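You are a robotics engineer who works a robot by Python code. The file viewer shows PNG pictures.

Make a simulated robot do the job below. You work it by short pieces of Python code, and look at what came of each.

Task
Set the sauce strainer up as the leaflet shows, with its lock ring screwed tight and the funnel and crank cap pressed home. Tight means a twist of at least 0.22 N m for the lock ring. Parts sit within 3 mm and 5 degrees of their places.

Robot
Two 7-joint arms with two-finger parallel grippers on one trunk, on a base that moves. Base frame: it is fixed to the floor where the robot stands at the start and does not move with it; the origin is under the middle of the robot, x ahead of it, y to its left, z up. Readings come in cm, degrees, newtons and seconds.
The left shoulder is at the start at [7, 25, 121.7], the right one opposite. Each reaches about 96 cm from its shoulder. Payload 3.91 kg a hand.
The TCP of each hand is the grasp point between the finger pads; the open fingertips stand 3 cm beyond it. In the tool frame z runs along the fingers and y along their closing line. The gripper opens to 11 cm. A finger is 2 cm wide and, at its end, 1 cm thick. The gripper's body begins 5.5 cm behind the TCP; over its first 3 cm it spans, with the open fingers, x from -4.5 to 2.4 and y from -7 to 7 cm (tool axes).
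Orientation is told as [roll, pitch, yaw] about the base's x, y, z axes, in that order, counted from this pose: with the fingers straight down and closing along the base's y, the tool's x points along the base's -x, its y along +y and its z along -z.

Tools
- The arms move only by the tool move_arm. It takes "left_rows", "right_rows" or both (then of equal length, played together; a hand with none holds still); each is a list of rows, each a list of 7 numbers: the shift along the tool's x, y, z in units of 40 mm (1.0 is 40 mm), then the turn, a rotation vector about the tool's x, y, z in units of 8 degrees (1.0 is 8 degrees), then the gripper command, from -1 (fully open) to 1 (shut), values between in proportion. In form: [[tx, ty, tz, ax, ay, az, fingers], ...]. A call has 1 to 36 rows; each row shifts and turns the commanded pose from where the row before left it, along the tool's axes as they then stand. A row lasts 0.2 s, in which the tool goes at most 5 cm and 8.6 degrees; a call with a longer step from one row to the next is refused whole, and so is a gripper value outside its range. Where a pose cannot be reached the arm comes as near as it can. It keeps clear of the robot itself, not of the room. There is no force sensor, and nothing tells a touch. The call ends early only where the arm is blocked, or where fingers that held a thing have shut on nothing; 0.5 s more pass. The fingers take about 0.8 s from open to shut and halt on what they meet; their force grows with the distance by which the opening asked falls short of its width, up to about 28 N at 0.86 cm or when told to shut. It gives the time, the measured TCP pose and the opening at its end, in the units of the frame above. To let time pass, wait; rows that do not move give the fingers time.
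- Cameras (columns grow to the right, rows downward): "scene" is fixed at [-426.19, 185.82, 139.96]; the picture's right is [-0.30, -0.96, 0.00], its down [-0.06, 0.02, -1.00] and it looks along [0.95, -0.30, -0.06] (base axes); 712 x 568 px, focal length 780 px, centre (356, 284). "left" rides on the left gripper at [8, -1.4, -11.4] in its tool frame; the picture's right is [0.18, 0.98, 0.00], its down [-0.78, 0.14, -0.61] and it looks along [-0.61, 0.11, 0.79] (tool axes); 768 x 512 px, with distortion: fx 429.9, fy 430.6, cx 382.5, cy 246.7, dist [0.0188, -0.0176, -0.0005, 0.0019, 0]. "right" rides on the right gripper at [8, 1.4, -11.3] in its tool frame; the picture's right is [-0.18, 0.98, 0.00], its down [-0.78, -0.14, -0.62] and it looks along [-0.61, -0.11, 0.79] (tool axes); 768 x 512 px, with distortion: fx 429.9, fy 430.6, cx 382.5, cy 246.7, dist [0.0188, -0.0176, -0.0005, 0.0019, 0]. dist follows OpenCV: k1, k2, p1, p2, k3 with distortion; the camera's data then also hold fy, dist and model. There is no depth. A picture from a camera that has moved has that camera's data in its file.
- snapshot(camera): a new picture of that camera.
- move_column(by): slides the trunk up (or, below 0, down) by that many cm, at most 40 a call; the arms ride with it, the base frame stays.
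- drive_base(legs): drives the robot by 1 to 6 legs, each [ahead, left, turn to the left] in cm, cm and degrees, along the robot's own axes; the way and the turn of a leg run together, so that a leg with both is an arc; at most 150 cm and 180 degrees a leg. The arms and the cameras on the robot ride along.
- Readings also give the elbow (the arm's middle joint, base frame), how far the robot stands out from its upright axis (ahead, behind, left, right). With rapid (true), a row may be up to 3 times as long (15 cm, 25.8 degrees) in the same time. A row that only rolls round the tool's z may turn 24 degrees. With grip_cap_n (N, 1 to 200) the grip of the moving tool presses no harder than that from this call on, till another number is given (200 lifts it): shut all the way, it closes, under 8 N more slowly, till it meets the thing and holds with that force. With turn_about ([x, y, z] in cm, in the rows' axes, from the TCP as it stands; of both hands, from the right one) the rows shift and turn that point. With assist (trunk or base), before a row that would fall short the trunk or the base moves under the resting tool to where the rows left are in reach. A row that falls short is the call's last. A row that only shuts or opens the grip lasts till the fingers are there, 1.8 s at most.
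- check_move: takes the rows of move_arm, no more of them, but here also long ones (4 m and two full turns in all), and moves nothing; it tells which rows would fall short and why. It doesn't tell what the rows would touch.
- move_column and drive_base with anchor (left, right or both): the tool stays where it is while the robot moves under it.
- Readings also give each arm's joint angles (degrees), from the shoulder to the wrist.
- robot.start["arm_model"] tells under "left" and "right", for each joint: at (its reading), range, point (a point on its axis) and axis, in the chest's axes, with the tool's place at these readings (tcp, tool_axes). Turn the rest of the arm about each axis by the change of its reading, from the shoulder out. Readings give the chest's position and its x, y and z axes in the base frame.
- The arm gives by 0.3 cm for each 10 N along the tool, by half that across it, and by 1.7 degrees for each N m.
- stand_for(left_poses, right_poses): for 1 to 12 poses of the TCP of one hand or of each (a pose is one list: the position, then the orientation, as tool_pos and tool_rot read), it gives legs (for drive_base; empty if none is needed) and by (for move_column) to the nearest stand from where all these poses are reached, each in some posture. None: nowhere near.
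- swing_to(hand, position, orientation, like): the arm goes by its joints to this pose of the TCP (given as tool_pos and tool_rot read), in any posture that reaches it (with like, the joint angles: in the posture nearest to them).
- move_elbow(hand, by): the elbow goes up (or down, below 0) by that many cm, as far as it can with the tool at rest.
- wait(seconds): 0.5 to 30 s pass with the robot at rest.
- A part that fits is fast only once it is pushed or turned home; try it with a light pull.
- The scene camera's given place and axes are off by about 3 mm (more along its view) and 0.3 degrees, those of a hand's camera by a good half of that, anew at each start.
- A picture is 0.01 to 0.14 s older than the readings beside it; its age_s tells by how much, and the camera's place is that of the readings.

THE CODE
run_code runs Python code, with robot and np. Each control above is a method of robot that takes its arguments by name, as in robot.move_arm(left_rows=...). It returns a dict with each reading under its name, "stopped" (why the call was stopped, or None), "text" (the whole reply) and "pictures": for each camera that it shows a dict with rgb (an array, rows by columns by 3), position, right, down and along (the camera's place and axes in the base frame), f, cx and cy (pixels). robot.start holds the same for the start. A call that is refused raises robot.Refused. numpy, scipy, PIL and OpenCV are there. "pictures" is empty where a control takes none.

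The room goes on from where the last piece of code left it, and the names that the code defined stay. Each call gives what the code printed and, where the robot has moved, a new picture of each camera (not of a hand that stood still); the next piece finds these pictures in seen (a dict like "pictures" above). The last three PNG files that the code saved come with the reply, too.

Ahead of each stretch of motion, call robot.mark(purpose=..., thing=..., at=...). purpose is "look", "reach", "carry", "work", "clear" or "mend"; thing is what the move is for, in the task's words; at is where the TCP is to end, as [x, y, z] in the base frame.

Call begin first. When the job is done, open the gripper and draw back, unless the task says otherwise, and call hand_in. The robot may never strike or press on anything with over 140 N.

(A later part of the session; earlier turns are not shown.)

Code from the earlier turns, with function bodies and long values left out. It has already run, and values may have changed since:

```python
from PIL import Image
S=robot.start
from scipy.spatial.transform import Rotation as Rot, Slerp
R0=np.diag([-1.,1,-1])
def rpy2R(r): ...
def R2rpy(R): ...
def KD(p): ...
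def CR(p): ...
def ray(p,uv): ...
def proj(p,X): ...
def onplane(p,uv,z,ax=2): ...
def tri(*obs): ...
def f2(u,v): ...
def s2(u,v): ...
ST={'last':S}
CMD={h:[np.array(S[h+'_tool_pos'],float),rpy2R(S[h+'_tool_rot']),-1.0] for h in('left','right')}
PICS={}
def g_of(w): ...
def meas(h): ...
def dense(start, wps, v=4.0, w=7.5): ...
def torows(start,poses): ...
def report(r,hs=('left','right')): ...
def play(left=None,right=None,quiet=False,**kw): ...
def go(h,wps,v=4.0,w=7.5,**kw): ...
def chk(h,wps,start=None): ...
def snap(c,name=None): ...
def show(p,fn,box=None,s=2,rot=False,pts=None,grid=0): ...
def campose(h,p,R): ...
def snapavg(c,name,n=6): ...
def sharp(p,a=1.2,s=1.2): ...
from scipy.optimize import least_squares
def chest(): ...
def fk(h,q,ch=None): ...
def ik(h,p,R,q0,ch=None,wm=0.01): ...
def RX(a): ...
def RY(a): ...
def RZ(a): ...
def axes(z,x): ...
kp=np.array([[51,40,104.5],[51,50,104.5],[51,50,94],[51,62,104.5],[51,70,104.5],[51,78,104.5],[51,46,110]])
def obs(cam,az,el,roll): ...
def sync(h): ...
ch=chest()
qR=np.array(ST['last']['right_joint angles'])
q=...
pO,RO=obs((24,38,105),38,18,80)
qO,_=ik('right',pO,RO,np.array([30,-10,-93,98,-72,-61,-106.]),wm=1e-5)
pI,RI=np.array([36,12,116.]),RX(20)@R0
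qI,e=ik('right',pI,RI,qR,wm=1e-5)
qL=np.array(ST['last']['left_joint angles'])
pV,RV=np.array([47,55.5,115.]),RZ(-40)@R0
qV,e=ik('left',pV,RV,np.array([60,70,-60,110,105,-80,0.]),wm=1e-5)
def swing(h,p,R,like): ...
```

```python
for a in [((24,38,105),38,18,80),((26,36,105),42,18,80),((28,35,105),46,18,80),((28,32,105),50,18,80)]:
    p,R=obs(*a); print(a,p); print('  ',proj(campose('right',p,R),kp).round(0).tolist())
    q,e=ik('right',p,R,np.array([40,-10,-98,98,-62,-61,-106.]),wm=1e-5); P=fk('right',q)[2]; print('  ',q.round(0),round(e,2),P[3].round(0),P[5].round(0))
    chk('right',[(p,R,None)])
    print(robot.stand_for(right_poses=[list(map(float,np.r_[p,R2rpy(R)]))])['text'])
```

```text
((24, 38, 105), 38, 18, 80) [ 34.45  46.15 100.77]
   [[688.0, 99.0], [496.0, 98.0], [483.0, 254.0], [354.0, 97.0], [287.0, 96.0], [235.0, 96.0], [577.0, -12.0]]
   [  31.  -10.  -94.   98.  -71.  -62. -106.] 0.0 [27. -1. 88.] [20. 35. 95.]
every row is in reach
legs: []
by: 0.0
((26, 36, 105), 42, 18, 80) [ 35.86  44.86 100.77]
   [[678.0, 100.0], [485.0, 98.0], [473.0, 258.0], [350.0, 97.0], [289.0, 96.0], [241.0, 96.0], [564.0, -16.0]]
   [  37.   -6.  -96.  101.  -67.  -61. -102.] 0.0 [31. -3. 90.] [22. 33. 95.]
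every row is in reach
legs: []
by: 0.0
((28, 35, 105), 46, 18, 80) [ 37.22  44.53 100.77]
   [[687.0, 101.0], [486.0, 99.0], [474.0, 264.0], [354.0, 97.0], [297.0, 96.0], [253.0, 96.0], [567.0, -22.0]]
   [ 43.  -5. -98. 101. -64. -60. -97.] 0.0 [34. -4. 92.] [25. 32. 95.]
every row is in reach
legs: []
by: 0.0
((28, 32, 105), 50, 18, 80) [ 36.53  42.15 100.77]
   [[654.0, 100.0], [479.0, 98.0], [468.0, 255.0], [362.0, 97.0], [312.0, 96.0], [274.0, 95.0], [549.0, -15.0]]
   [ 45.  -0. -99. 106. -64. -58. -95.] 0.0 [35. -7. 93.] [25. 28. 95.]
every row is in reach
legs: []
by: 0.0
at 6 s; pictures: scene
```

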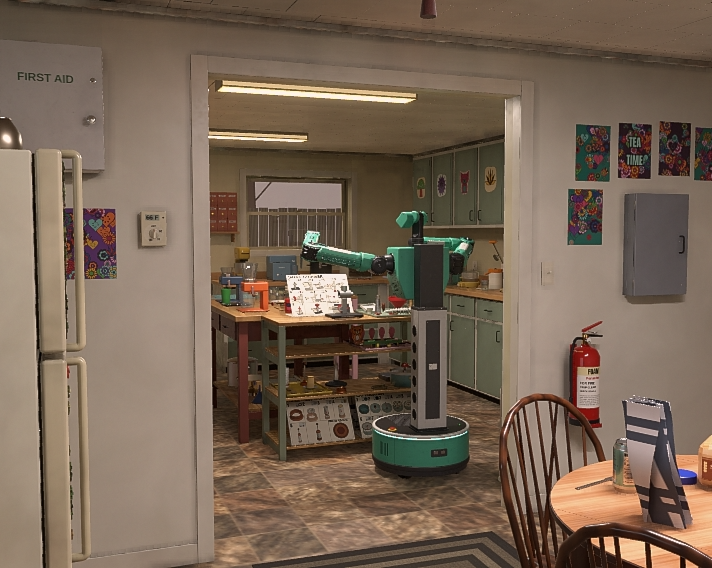

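```python
done=False
for a,q0 in [(((25,37,105),40,18,80),[37,-8,-96,100,-67,-61,-102.]),(((26,36,105),42,18,80),[42,-8,-98,100,-64,-61,-100.]),(((25,37,105),40,18,80),[50,-8,-105,100,-60,-61,-100.]),(((26,34,105),46,18,80),[48,-8,-105,100,-60,-61,-100.])]:
    pO,RO=obs(*a); qO,e=ik('right',pO,RO,np.array(q0),wm=1e-5); P=fk('right',qO)[2]; print(a,qO.round(0),P[3].round(0))
    robot.mark(purpose='look',thing='sauce strainer body, side view',at=pO.tolist())
    try:
        swing('right',pO,RO,qO); done=True; break
    except robot.Refused as ex: print(ex)
print(done)
```

```text
((25, 37, 105), 40, 18, 80) [  34.   -8.  -95.   99.  -69.  -62. -104.] [29. -2. 89.]
it found no way there; nothing moved
((26, 36, 105), 42, 18, 80) [  38.   -7.  -96.  101.  -66.  -62. -101.] [31. -3. 90.]
it found no way there; nothing moved
((25, 37, 105), 40, 18, 80) [  35.   -8.  -95.   99.  -68.  -63. -103.] [29. -2. 89.]
it found no way there; nothing moved
((26, 34, 105), 46, 18, 80) [ 42.  -4. -99. 104. -64. -62. -99.] [33. -5. 92.]
it found no way there; nothing moved
False
at 6 s; pictures: scene
```

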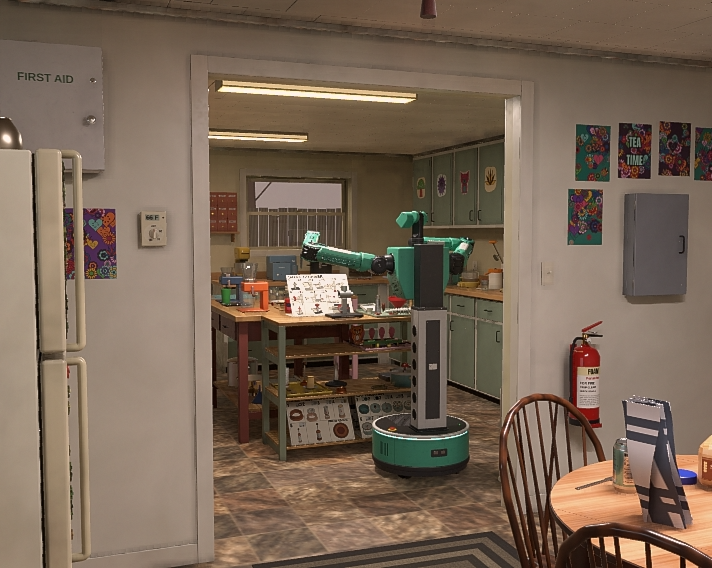

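```python
pO,RO=obs((24,38,105),38,18,80)
robot.mark(purpose='look',thing='sauce strainer body, side view',at=pO.tolist())
r=go('right',[(pO,RO,None)]); print(r['right_elbow'],r['chest position'])
snapavg('right','O1',3)
```

```text
t 13.0 stopped None
right [ 34.34  46.17 100.71] [152.7  69.6   8.9] open 11.01 err [-0.11  0.02 -0.06] [ 0.27  0.15 -0.16] q [44.7, -11.6, -104.4, 98.8, -61.9, -76.4, -99.5]
[33.68, 0.64, 93.35] [0.31, 15.92, 121.73]
at 13 s; pictures: scene, right
```

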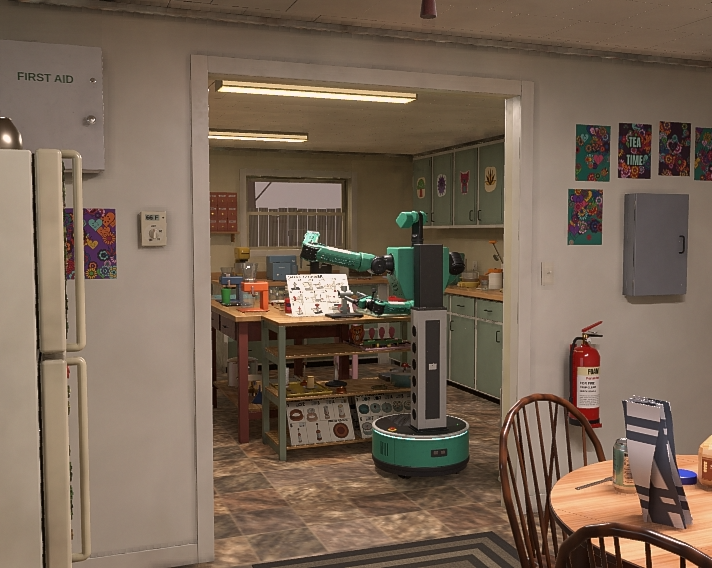

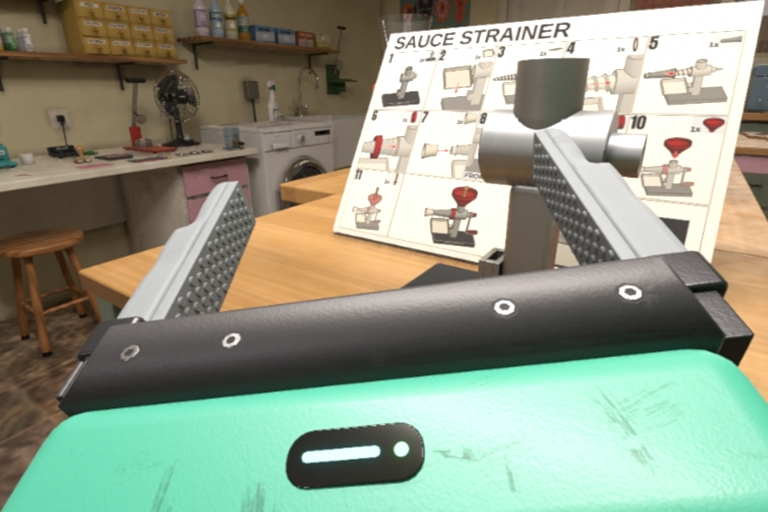

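```python
pV,RV=np.array([47,55.5,115.]),RZ(-35)@R0
qL=np.array(ST['last']['left_joint angles'])
qV,e=ik('left',pV,RV,np.array([80,72,-72,115,100,-95,0.]),wm=1e-5); print(qV,e)
robot.mark(purpose='reach',thing='sauce chute',at=[74,26,101])
try: swing('left',pV,RV,qV); snapavg('left','L3',3)
except robot.Refused as ex:
    print(ex); chk('left',[(pV,RV,None),((56,30,115),R0,None),((74,26,101),R0,None)])
```

```text
[  95.57   73.55  -76.71  115.71   99.74 -106.12    8.74] 1.4750801748022573e-07
t 17.0 stopped None
left [ 46.99  55.57 114.88] [ -0.2   0.  -34.9] open 10.99 err [-0.01  0.07 -0.12] [-0.16  0.11  0.1 ] q [93.0, 73.7, -73.2, 116.3, 99.8, -107.1, 9.3]
elbow [19.96, 78.49, 122.96] chest [0.36, 15.9, 121.67]
at 17 s; pictures: scene, left
```

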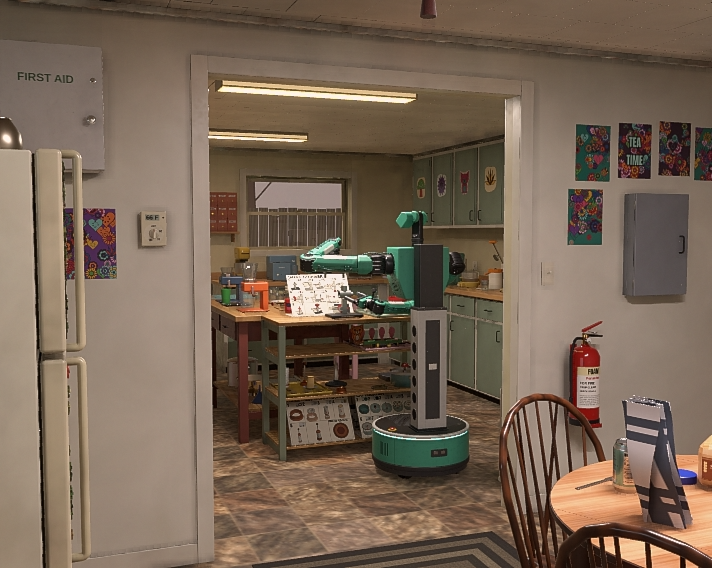

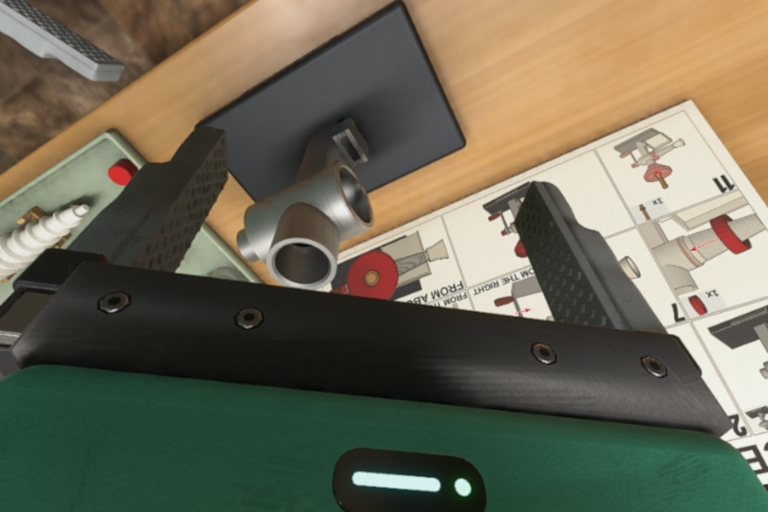

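```python
def gam(p,g=0.7,a=0.5):
    q=sharp(p,a); q['rgb']=(255*(q['rgb']/255.)**g).astype(np.uint8); return q
snapavg('right','O1',5)
show(gam(PICS['L3']),'a.png',(230,110,390,295),6,grid=10)
show(gam(PICS['O1']),'b.png',(460,50,660,285),5,grid=10)
show(gam(PICS['R2']),'c.png',(590,100,768,225),8,grid=10)
```

```text
at 17 s; pictures: a.png, b.png, c.png
```

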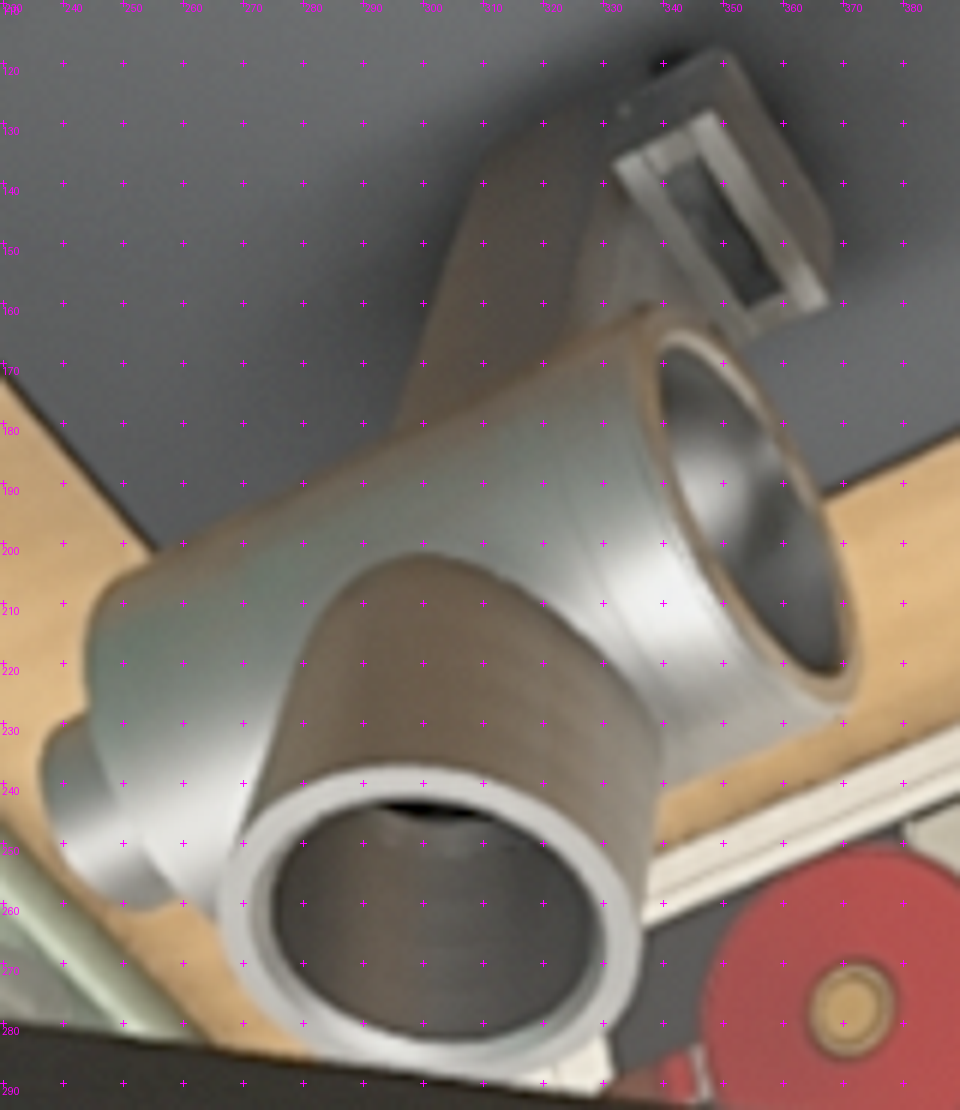

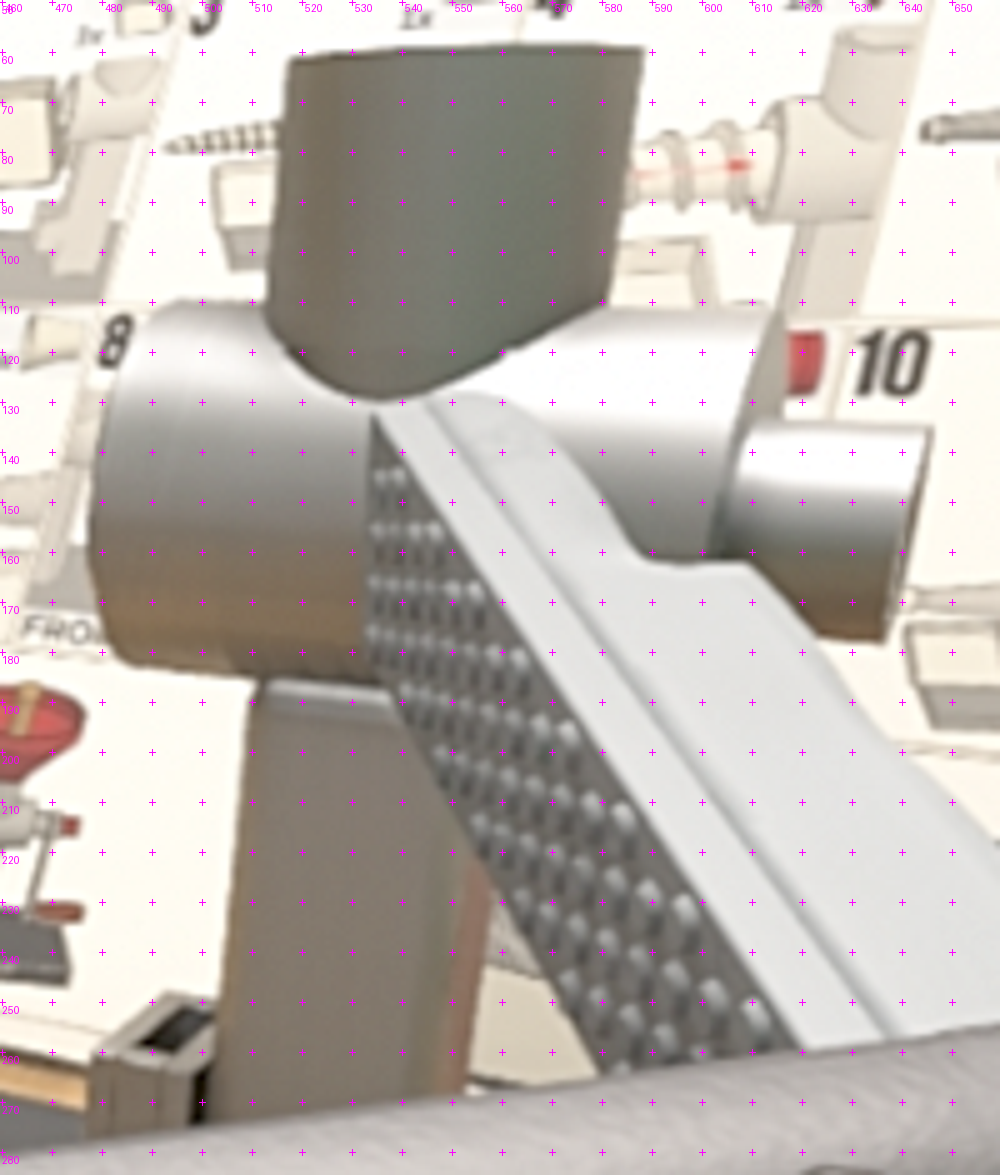

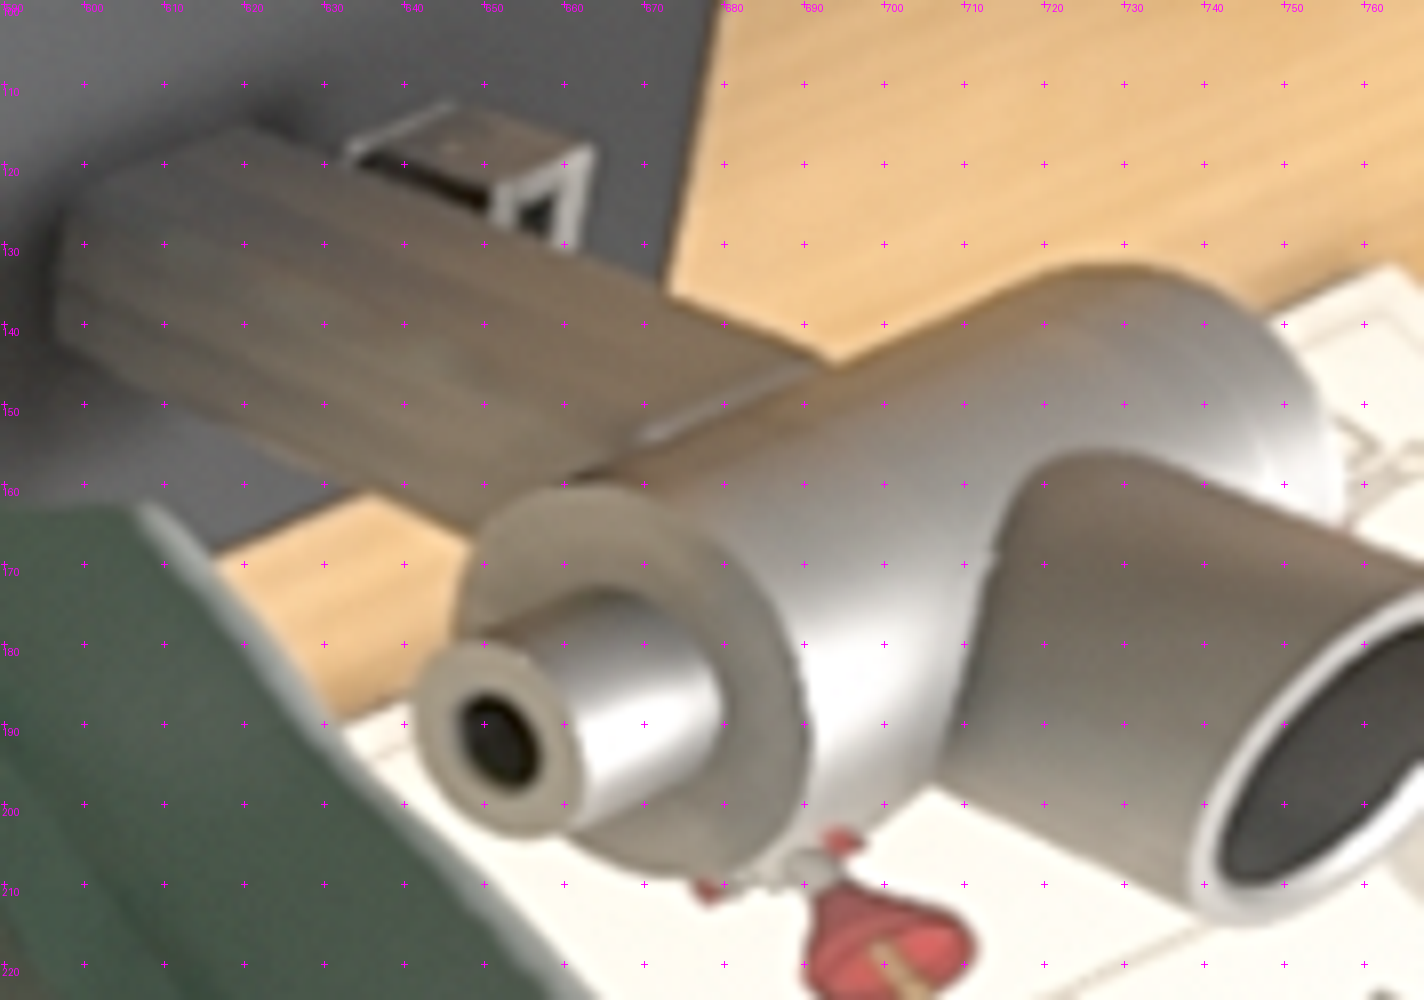

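```python
def Z(box,s,pts,rot=False):
    pts=np.array(pts,float).reshape(-1,2)
    if rot: pts=np.array([(box[2]-box[0])*s,(box[3]-box[1])*s])-pts
    return pts/s+np.array(box[:2])-.5
def unit(v): v=np.array(v,float); return v/np.linalg.norm(v)
def circ(c,a,r,n=72):
    a=unit(a); e=unit(np.cross(a,[1,0,0] if abs(a[0])<.9 else [0,1,0])); f=np.cross(a,e); t=np.linspace(0,2*np.pi,n+1)
    return np.array(c)+r*(np.outer(np.cos(t),e)+np.outer(np.sin(t),f))
def fproj(p,X):
    Xc=(np.atleast_2d(X)-p['position'])@CR(p); x=Xc[:,0]/Xc[:,2]; y=Xc[:,1]/Xc[:,2]; K,D=KD(p); r2=x*x+y*y; k=1+D[0]*r2+D[1]*r2*r2
    return np.stack([K[0,0]*(x*k+2*D[2]*x*y+D[3]*(r2+2*x*x))+K[0,2],K[1,1]*(y*k+D[2]*(r2+2*y*y)+2*D[3]*x*y)+K[1,2]],1)
def dcurve(p,X,uv):
    P=fproj(p,X); A=P[:-1]; E=P[1:]-A; L=(E**2).sum(1)+1e-12; W=uv[:,None]-A[None]
    t=np.clip((W*E).sum(2)/L,0,1); D=W-t[...,None]*E; d=np.linalg.norm(D,axis=2); i=d.argmin(1); j=np.arange(len(uv))
    return d[j,i]*np.sign(E[i,0]*W[j,i,1]-E[i,1]*W[j,i,0])
def dcirc(p,c,a,r,uv): return dcurve(p,circ(c,a,r,120),uv)
def dline(p,A,B,uv):
    n=unit(np.cross(A-p['position'],B-p['position'])); return np.array([ray(p,x)[1]@n*p['f'] for x in uv])
def dcyl(p,c,a,r,uv):
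    out=[]
    for x in uv:
        o,d=ray(p,x); n=unit(np.cross(d,a)); out.append((abs((c-o)@n)-r)*p['f']/np.linalg.norm(c-o))
    return np.array(out)
def dpt(p,X,uv): return (fproj(p,X)-uv).ravel()
def adj(p,d):
    q=dict(p); C=CR(p); C2=C@Rot.from_rotvec(np.radians(d[3:])).as_matrix(); q['position']=p['position']+C@d[:3]
    q['right'],q['down'],q['along']=C2.T; return q
def fit(init,fun,cams=(),sig=(.1,.1),mount=None,prior={},sp=.4,verbose=True):
    ks=list(init); n=len(ks); nm=12 if mount else 0
    def un(x):
        P=dict(zip(ks,x[:n])); C={}
        for i,c in enumerate(cams):
            d=x[n+6*i:n+6*i+6].copy()
            if mount: d+=x[-12:-6] if c[0]=='L' else x[-6:]
            C[c]=adj(PICS[c],d)
        return P,C
    def f(x):
        P,C=un(x); r=[np.concatenate([np.ravel(a) for a in fun(P,C)])/sp,x[n:n+6*len(cams)]/np.tile(np.repeat(sig,3),len(cams))]
        if mount: r.append(x[-12:]/np.tile(np.repeat(mount,3),2))
        r.append([(P[k]-init[k])/s for k,s in prior.items()])
        return np.concatenate(r)
    s=least_squares(f,np.r_[[init[k] for k in ks],np.zeros(6*len(cams)+nm)],loss='soft_l1',f_scale=2,max_nfev=40)
    P,C=un(s.x); sd=np.sqrt(np.diag(np.linalg.pinv(s.jac.T@s.jac)))
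    if verbose:
        print('; '.join(f'{k}={P[k]:.2f}±{sd[i]:.2f}' for i,k in enumerate(ks)))
        print('rms',[round(float(np.sqrt(np.mean(np.ravel(a)**2))),2) for a in fun(P,C)])
        if len(s.x)>n: print(s.x[n:].reshape(-1,6))
    return P,C
zL3=lambda x:Z((230,110),6,x); zO=lambda x:Z((460,50),5,x); zR2=lambda x:Z((590,100),8,x); zL0=lambda x:Z((340,90,490,240),8,x,True)
BOBS=[('L3','barrel',zL3([(200,533),(300,480),(500,378),(600,326),(700,778),(800,730)])),
('L3','mouth',zL3([(690,314),(740,355),(790,440),(826,520),(855,610),(860,670),(850,702)])),
('L3','mouthi',zL3([(657,370),(662,420),(685,500),(730,585),(780,650),(820,675)])),
('L3','back',zL3([(100,595),(85,650),(95,745),(130,830),(170,893)])),
('L3','bend',zL3([(42,760),(50,825),(80,880),(120,908)])),
('L3','ntop',zL3([(218,900),(245,830),(310,782),(400,765),(500,781),(590,835),(636,900),(640,960),(610,1025),(240,990),(290,1042)])),
('L3','ntopi',zL3([(400,800),(320,818),(500,817),(570,865),(606,935),(253,905)])),
('L3','sfm',zL3((613,162))),('L3','sfp',zL3((712,110))),('L3','sbp',zL3((829,301))),
('O1','barrel',zO([(200,300),(250,301),(650,305),(730,306),(150,668),(240,677)])),
('O1','mouth',zO([(150,315),(110,390),(92,480),(89,560),(102,630)])),
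('O1','bear',zO([(850,424),(910,426),(840,639),(875,642)])),('O1','bend',zO([(930,450),(917,520),(898,600)])),
('O1','neck',zO([(286,80),(268,280),(640,70),(611,280)])),('O1','ntop',zO([(320,56),(400,50),(500,45),(600,45)])),
('O1','sfp',zO((92,1055))),('O1','sfm',zO((180,1065))),('O1','sbp',zO((168,993))),
('R2','barrel',zR2([(880,343),(1000,287)])),('R2','mouth',zR2([(1100,262),(1200,280),(1270,330),(1320,400)])),
('R2','back',zR2([(470,545),(520,495),(580,483),(660,500),(740,560),(795,650),(810,760),(780,845),(690,878),(600,853)])),
('R2','bend',zR2([(410,710),(430,660),(480,640),(540,670),(578,740),(578,805),(530,838),(460,810)])),
('R2','ntop',zR2([(1400,600),(1300,682),(1220,790),(1190,880),(1240,925)])),('R2','sfp',zR2((595,145))),('R2','sfm',zR2((493,185))),
('L0','ntop',zL0([(332,280),(380,165),(530,100),(660,150),(722,260),(670,375),(530,432),(400,390)])),
('L0','barrel',zL0([(300,695),(800,746),(780,320),(880,328)])),('L0','mouth',zL0([(280,300),(245,400),(226,550),(225,640)])),
('L0','back',zL0([(908,370),(880,720)])),('L0','bear',zL0([(950,437),(1020,443),(930,652),(1000,658)])),('L0','bend',zL0([(1047,490),(1040,580)])),
('L0','sfp',zL0((347,874))),('L0','sfm',zL0((460,884)))]
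EZ=np.array([0,0,1.])
def bframe(P):
    Rb=RZ(P['yaw']); return np.array([P['x'],P['y'],P['z']]),Rb[:,0],Rb[:,1]
def bcurves(P):
    M,ex,a=bframe(P); N=M-a*P['ny']+EZ*P['nz']; So=M+a*P['sy']+EZ*P['sz']
    return dict(mouth=(M,a,P['R']),mouthi=(M,a,P['Ri']),back=(M-a*P['L'],a,P['R']),bend=(M-a*P['L2'],a,P['rb']),ntop=(N,EZ,P['rn']),ntopi=(N,EZ,P['rni'])),\
      dict(barrel=(M,a,P['R']),bear=(M,a,P['rb']),neck=(N,EZ,P['rn'])),\
      dict(sfm=So-ex*P['sl']-a*P['sw'],sfp=So-ex*P['sl']+a*P['sw'],sbp=So+ex*P['sl']+a*P['sw'],sbm=So+ex*P['sl']-a*P['sw'])
def bfun(P,C,O=None):
    ci,cy,pt=bcurves(P); r=[]
    for c,k,uv in (O or BOBS):
        r.append(dcirc(C[c],*ci[k],uv) if k in ci else dcyl(C[c],*cy[k],uv) if k in cy else dpt(C[c],pt[k],uv))
    return r
B0=dict(x=52,y=50.5,z=101.5,yaw=0,R=2.4,Ri=2,L=7,L2=9,rb=1.2,ny=3.2,nz=5.5,rn=2,rni=1.6,sy=-.3,sz=-7.5,sl=1.6,sw=.65)
B,BC=fit(B0,bfun,['L0','L3','O1','R2'],mount=(.17,.17))
```

```text
x=52.88±0.15; y=50.83±0.12; z=101.02±0.13; yaw=3.94±0.18; R=2.51±0.01; Ri=2.05±0.03; L=7.40±0.04; L2=9.19±0.05; rb=1.26±0.01; ny=3.41±0.02; nz=5.56±0.03; rn=2.09±0.01; rni=1.73±0.02; sy=-0.94±0.02; sz=-8.04±0.05; sl=1.59±0.02; sw=0.74±0.02
rms [0.19, 0.47, 0.25, 0.7, 0.38, 0.4, 0.21, 0.44, 0.23, 0.14, 0.19, 0.18, 0.35, 0.22, 0.6, 0.93, 0.65, 1.4, 0.5, 0.15, 0.25, 0.45, 0.21, 0.33, 0.77, 0.26, 0.53, 0.27, 0.47, 0.3, 0.23, 0.33, 0.32, 0.21]
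[[ 0.05 -0.01  0.07  0.02 -0.02 -0.01]
 [-0.04  0.08  0.02  0.05  0.04  0.06]
 [-0.03  0.03  0.01 -0.06 -0.04  0.  ]
 [ 0.    0.   -0.08  0.04  0.03 -0.02]
 [ 0.03  0.19  0.34  0.22  0.06  0.16]
 [-0.09  0.11 -0.24 -0.06 -0.04 -0.05]]
at 17 s; pictures: none, as the robot has not moved
```

```python
def multi(items,fn,cols=2):
    ims=[]
    for it in items:
        show(it[0],'/tmp/_t.bmp',it[1],it[2],pts=it[3] if len(it)>3 else None,grid=it[4] if len(it)>4 else 10); ims.append(Image.open('/tmp/_t.bmp').copy())
    w=max(i.width for i in ims);h=max(i.height for i in ims); rows=-(-len(ims)//cols)
    o=Image.new('RGB',(w*cols,h*rows))
    for i,m in enumerate(ims): o.paste(m,((i%cols)*w,(i//cols)*h))
    o.save(fn)
def toolcam(h):
    # nominal camera in the tool frame
    s=1 if h=='left' else -1
    q=dict(S['pictures'][h]); q['position']=np.array([7.95,-1.4*s,-11.35]); r_=unit([.1775*s,.9841,0]); a_=unit([-.606,.1093*s,.788]); a_=unit(a_-r_*(a_@r_))
    q['right'],q['along'],q['down']=r_,a_,np.cross(a_,r_); return q
fp=[(x,y,z) for y in(-5.5,5.5) for x in(-1,0,1) for z in(3,0,-3)]
multi([(gam(PICS['L2']),(160,115,260,285),6,fproj(toolcam('left'),fp)),(gam(PICS['L1']),(500,160,600,330),6,fproj(toolcam('left'),fp))],'a.png')
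multi([(gam(PICS['O1']),(170,160,270,330),6,fproj(toolcam('right'),fp)),(gam(PICS['O1']),(515,115,615,285),6,fproj(toolcam('right'),fp))],'b.png')
```

```text
at 17 s; pictures: a.png, b.png
```

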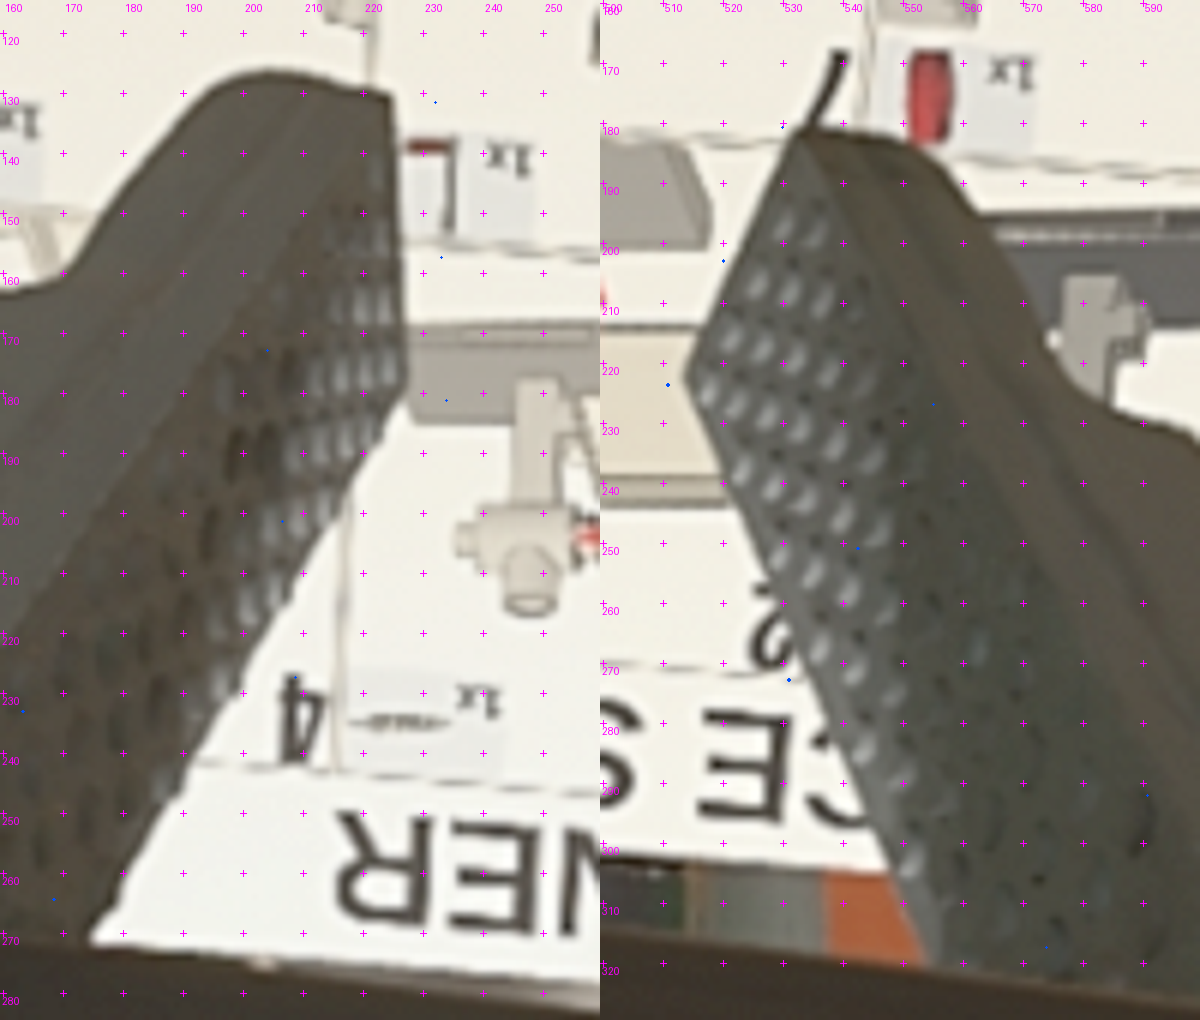

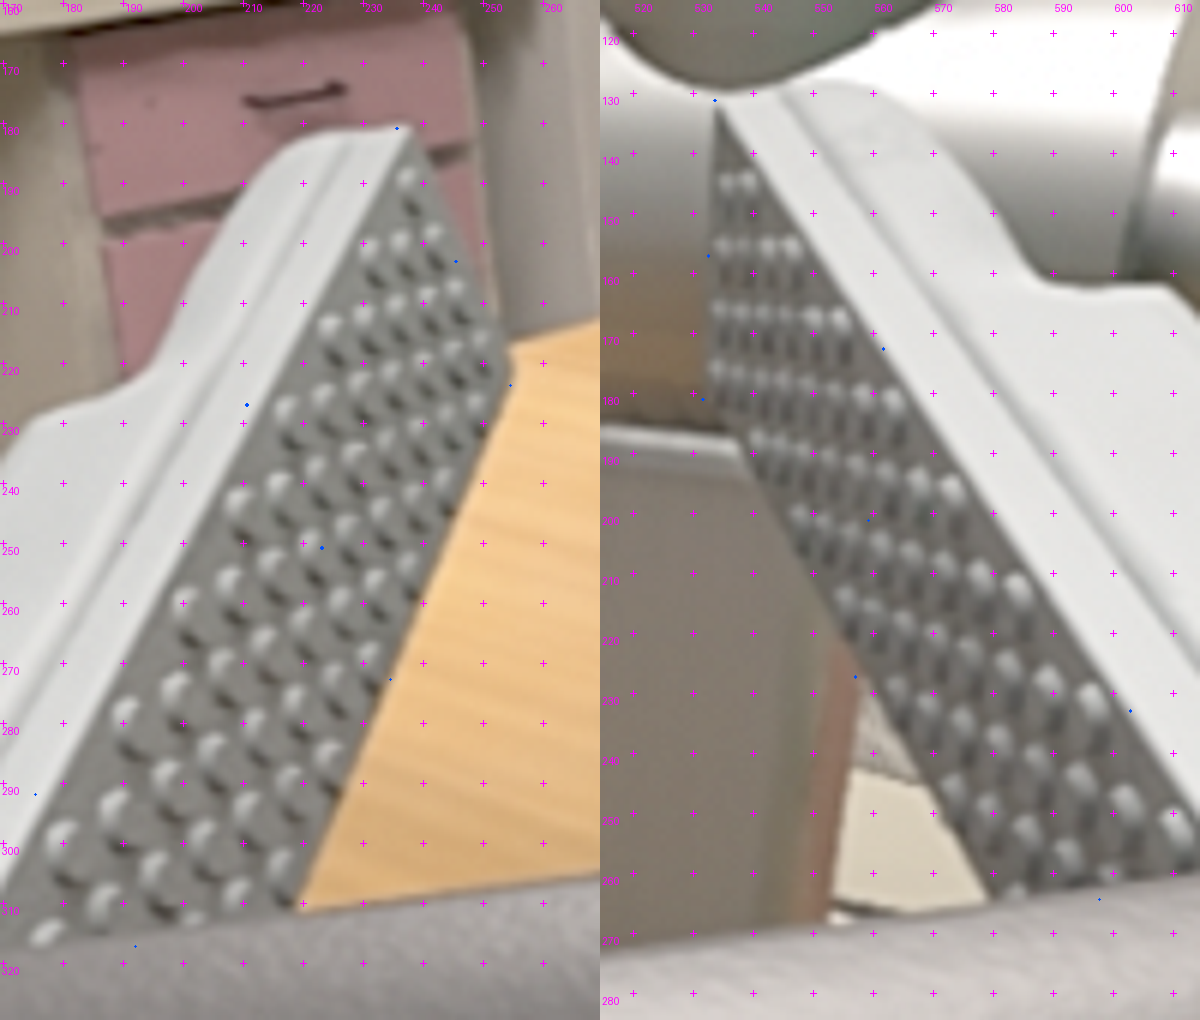

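```python
PICS['Lt']=toolcam('left');PICS['Rt']=toolcam('right')
a1=lambda x:Z((160,115),6,x); a2=lambda x:Z((400,160),6,x); b1=lambda x:Z((170,160),6,x); b2=lambda x:Z((415,115),6,x)
def ffun(P,C):
    w,z,y=P['w'],P['z'],P['y']; V=lambda *a:np.array(a,float); L,R_=C['Lt'],C['Rt']
    return [dpt(L,V(w,-y,z),a1((392,93))),dpt(L,V(-w,-y,z),a1((409,385))),dline(L,V(-w,-y,z),V(-w,-y,0),a1([(300,575),(200,745),(100,920)])),
     dpt(L,V(w,y,z),a2((800,130))),dpt(L,V(-w,y,z),a2((684,375))),dline(L,V(-w,y,z),V(-w,y,0),a2([(740,520),(830,735),(920,955)])),
     dpt(R_,V(w,-y,z),b1((411,128))),dpt(R_,V(-w,-y,z),b1((517,368))),dline(R_,V(-w,-y,z),V(-w,-y,0),b1([(450,535),(380,705),(300,905)])),dline(R_,V(w,-y,z),V(w,-y,0),b1([(300,335),(150,620),(30,845)])),
     dpt(R_,V(w,y,z),b2((716,102))),dpt(R_,V(-w,y,z),b2((706,392))),dline(R_,V(-w,y,z),V(-w,y,0),b2([(790,545),(900,735),(985,895)])),dline(R_,V(w,y,z),V(w,y,0),b2([(850,310),(1000,545),(1150,780)]))]
FP,FC=fit(dict(w=1,z=3,y=5.5),ffun,['Lt','Rt'],sig=(.22,.17),prior=dict(w=.05,z=.05,y=.02))
TC={'left':FC['Lt'],'right':FC['Rt']}
for h in TC: print(h,TC[h]['position'])
def cam_from(h,p,R,pic):
    q=dict(pic); c=TC[h]; q['position']=p+R@c['position']
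    for k in('right','down','along'): q[k]=R@c[k]
    q['tp'],q['tR']=p,R; return q
def fixpic(h,pic,tp,tR):
    n=toolcam(h); R1=Rot.from_matrix(CR(pic)@CR(n).T); Rm=Rot.from_matrix([R1.as_matrix(),tR]).mean().as_matrix()
    p1=pic['position']-Rm@n['position']
    q=cam_from(h,(p1+tp)/2,Rm,pic); q['raw']=(h,pic,tp,tR); q['dd']=np.r_[tR.T@(p1-tp),np.degrees(Rot.from_matrix(tR.T@R1.as_matrix()).as_rotvec())]; return q
RD={'L0':([41.43,41.6,126.89],[-.1,0,.2]),'R0':([49.88,-4.88,121.03],[0,0,0]),'L1':([51.91,53.98,121.11],[0,-25.9,-4.1]),'L2':([51.98,69.56,121.03],[0,-25.9,-4.1]),'R1':([49.79,10.8,121.08],[0,0,0]),'R2':([35.98,11.91,116.22],[19.5,0,-.1]),'L3':([46.99,55.57,114.88],[-.2,0,-34.9]),'O1':(ST['last']['right_tool_pos'],ST['last']['right_tool_rot'])}
for k,(a,b) in RD.items():
    PICS[k]=fixpic('left' if k[0]=='L' else 'right',PICS[k],np.array(a,float),rpy2R(b)); print(k,PICS[k]['dd'],PICS[k]['tp'])
def pic(h,name,n=3):
    p=snapavg(h,name,n); PICS[name]=fixpic(h,p,*meas(h)); PICS[name]['cmd']=(CMD[h][0].copy(),CMD[h][1].copy()); return PICS[name]
B,BC=fit(B0,bfun,['L0','L3','O1','R2'],sig=(.08,.1),mount=(.05,.12))
```

```text
w=0.95±0.01; z=2.99±0.05; y=5.51±0.02
rms [0.22, 0.1, 0.11, 0.46, 0.48, 0.22, 0.07, 0.17, 0.12, 0.12, 0.49, 0.63, 0.67, 0.75]
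[[ 0.09 -0.07  0.46 -0.17 -0.09 -0.06]
 [ 0.02 -0.03 -0.13 -0.32 -0.18 -0.11]]
left [  7.74  -1.27 -10.95]
right [  8.05   1.44 -11.43]
L0 [-0.2  -0.01 -0.04 -0.04  0.08  0.17] [ 41.53  41.59 126.91]
R0 [0.06 0.11 0.01 0.08 0.09 0.  ] [ 49.85  -4.82 121.02]
L1 [-0.11 -0.03 -0.07 -0.05 -0.05 -0.07] [ 51.95  53.96 121.16]
L2 [-0.07 -0.06 -0.    0.03  0.01  0.01] [ 52.01  69.53 121.05]
R1 [-0.17 -0.24  0.05  0.12  0.18  0.08] [ 49.88  10.68 121.05]
R2 [ 0.07  0.    0.01 -0.17  0.06 -0.06] [ 35.94  11.91 116.22]
L3 [-0.06 -0.02 -0.02  0.06 -0.02 -0.03] [ 47.01  55.55 114.89]
O1 [0.07 0.24 0.   0.08 0.09 0.05] [ 34.38  46.05 100.75]
x=52.80±0.09; y=50.81±0.08; z=100.97±0.09; yaw=3.97±0.16; R=2.50±0.01; Ri=2.02±0.03; L=7.39±0.03; L2=9.20±0.03; rb=1.25±0.01; ny=3.38±0.02; nz=5.51±0.02; rn=2.09±0.01; rni=1.73±0.01; sy=-0.97±0.02; sz=-7.99±0.04; sl=1.58±0.02; sw=0.75±0.02
rms [0.22, 0.45, 0.24, 0.67, 0.46, 0.43, 0.21, 0.39, 0.17, 0.02, 0.26, 0.21, 0.21, 0.41, 0.81, 0.83, 0.43, 1.81, 0.4, 0.16, 0.38, 0.46, 0.21, 0.29, 0.44, 0.47, 0.55, 0.16, 0.45, 0.34, 0.32, 0.12, 0.2, 0.24]
[[ 0.06 -0.    0.02  0.04  0.01  0.02]
 [-0.07  0.08  0.    0.03 -0.    0.04]
 [-0.    0.04  0.08 -0.05 -0.04  0.03]
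 [-0.01 -0.03 -0.08  0.13  0.12 -0.03]
 [-0.    0.03  0.01  0.11  0.01  0.1 ]
 [-0.01  0.    0.    0.09  0.1   0.  ]]
at 17 s; pictures: none, as the robot has not moved
```

```python
zL1=lambda x:Z((0,0,220,130),7,x,True); zR1=lambda x:Z((150,0,650,300),3,x,True)
print(tri((PICS['L1'],zL1((1148,408))[0]),(PICS['R1'],zR1((571,99))[0])))
print(tri((PICS['L1'],zL1((1231,515))[0]),(PICS['R1'],zR1((577,136))[0])))
print('fl bottom',tri((PICS['L1'],zL1((632,885))[0]),(PICS['L0'],f2(1054,588)),(PICS['R0'],f2(146,680))))
zL2=lambda x:Z((50,0,550,300),3,x,True)
print('leaflet tr',tri((PICS['L1'],(204,277)),(PICS['L2'],(46,248))))
print('leaflet br',tri((PICS['L0'],f2(905,620)),(PICS['R1'],zR1((38,486))[0])))
print('screen top',tri((PICS['R0'],f2(170,622)),(PICS['R1'],zR1((427,221))[0])))
print('handle top',tri((PICS['L1'],zL1((1500,510))[0]),(PICS['R1'],zR1((637,122))[0])))
print('pusher top',tri((PICS['R0'],f2(690,540)),(PICS['R1'],zR1((1138,106))[0])))
r=chk('left',[((56,32,114),R0,None),((72,25,104),R0,None),((75,26,93),R0,None)])
```

```text
(array([80.01, 15.22, 89.83]), [0.08, 0.08])
(array([77.87, 15.12, 89.82]), [0.07, 0.07])
fl bottom (array([71.14, 26.88, 88.15]), [0.18, 0.43, 0.43])
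leaflet tr (array([ 81.06,  38.24, 112.28]), [0.64, 0.64])
leaflet br (array([67.37, 36.56, 86.19]), [0.06, 0.06])
screen top (array([67.29, 19.37, 99.05]), [0.05, 0.05])
handle top (array([76.6 , 12.51, 91.77]), [0.12, 0.12])
pusher top (array([67.56, -4.25, 99.46]), [0.09, 0.09])
every row is in reach
at 17 s; pictures: scene
```

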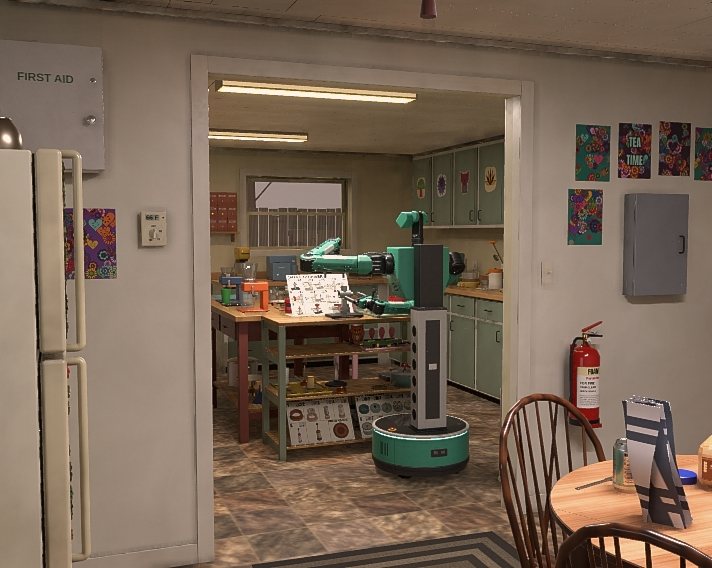

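```python
def smooth(start,poses,it=2):
    # rounds the corners of a dense path, ends kept
    P=np.array([start[0]]+[x[0] for x in poses])
    for _ in range(it): P[1:-1]=.25*P[:-2]+.5*P[1:-1]+.25*P[2:]
    return [(P[i+1],x[1],x[2]) for i,x in enumerate(poses)]
def flow(h,wps,v=4.0,w=7.5,it=2,**kw): return play(**{h:smooth(CMD[h],dense(CMD[h],wps,v,w),it)},**kw)
robot.mark(purpose='reach',thing='sauce chute',at=[73,26,103])
flow('left',[((52,38,115),RZ(-12)@R0,None),((63,25,111),RZ(2)@R0,None)])
pic('left','L4')
go('left',[((73,26,103),RZ(4)@R0,g_of(4))])
pic('left','L5')
```

```text
t 19.5 stopped None
left [ 62.93  24.89 110.94] [0.1 0.1 2.3] open 10.99 err [-0.07 -0.11 -0.06] [0.1 0.1 0.3] q [93.0, 25.8, -81.4, 87.7, 92.1, -100.0, 64.6]
t 21.3 stopped None
left [ 72.99  25.92 103.09] [-0.2 -0.1  3.9] open 4.0 err [-0.01 -0.08  0.09] [-0.19 -0.11 -0.1 ] q [87.8, 18.4, -84.8, 65.1, 86.0, -92.9, 50.4]
at 21 s; pictures: scene, left
```

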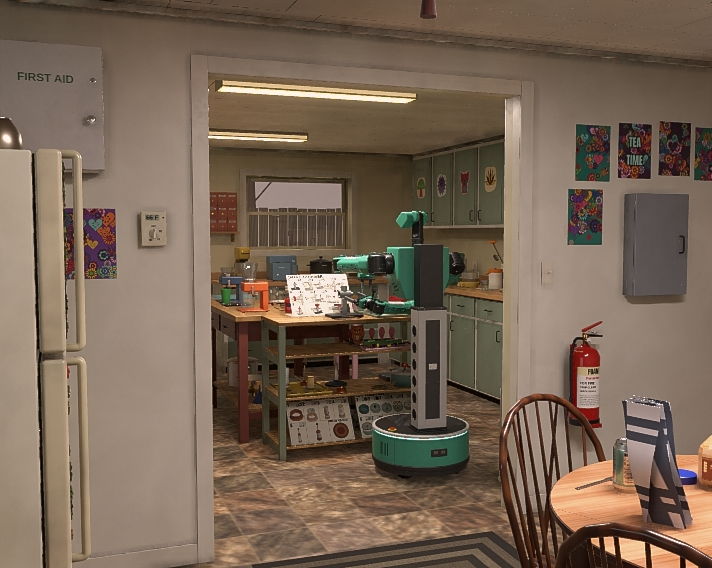

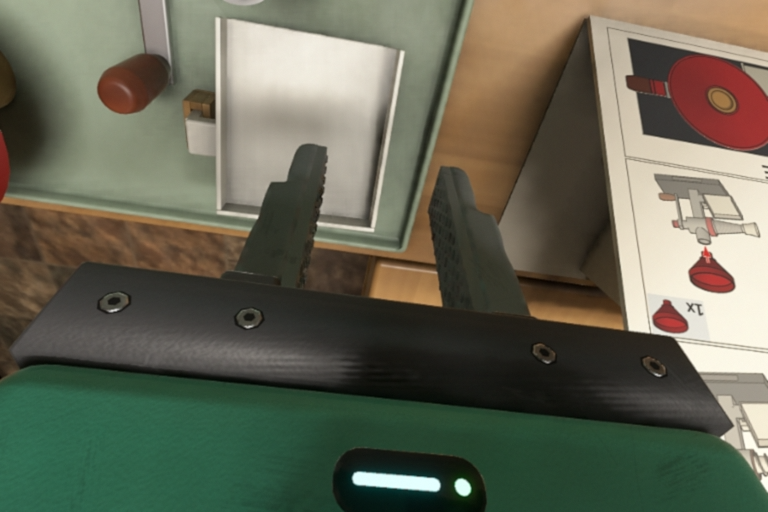

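```python
show(PICS['L4'],'a.png',(0,0,600,320),2.5,grid=0)
multi([(gam(PICS['L5'],1),(175,80,245,165),8),(gam(PICS['L5'],1),(195,5,265,90),8),(gam(PICS['L5'],1),(195,165,265,250),8)],'b.png',3)
multi([(gam(PICS['L5'],1),(360,30,430,115),8),(gam(PICS['L5'],1),(340,165,410,250),8),(gam(PICS['R1'],1),(435,195,505,280),8)],'c.png',3)
```

```text
at 21 s; pictures: a.png, b.png, c.png
```

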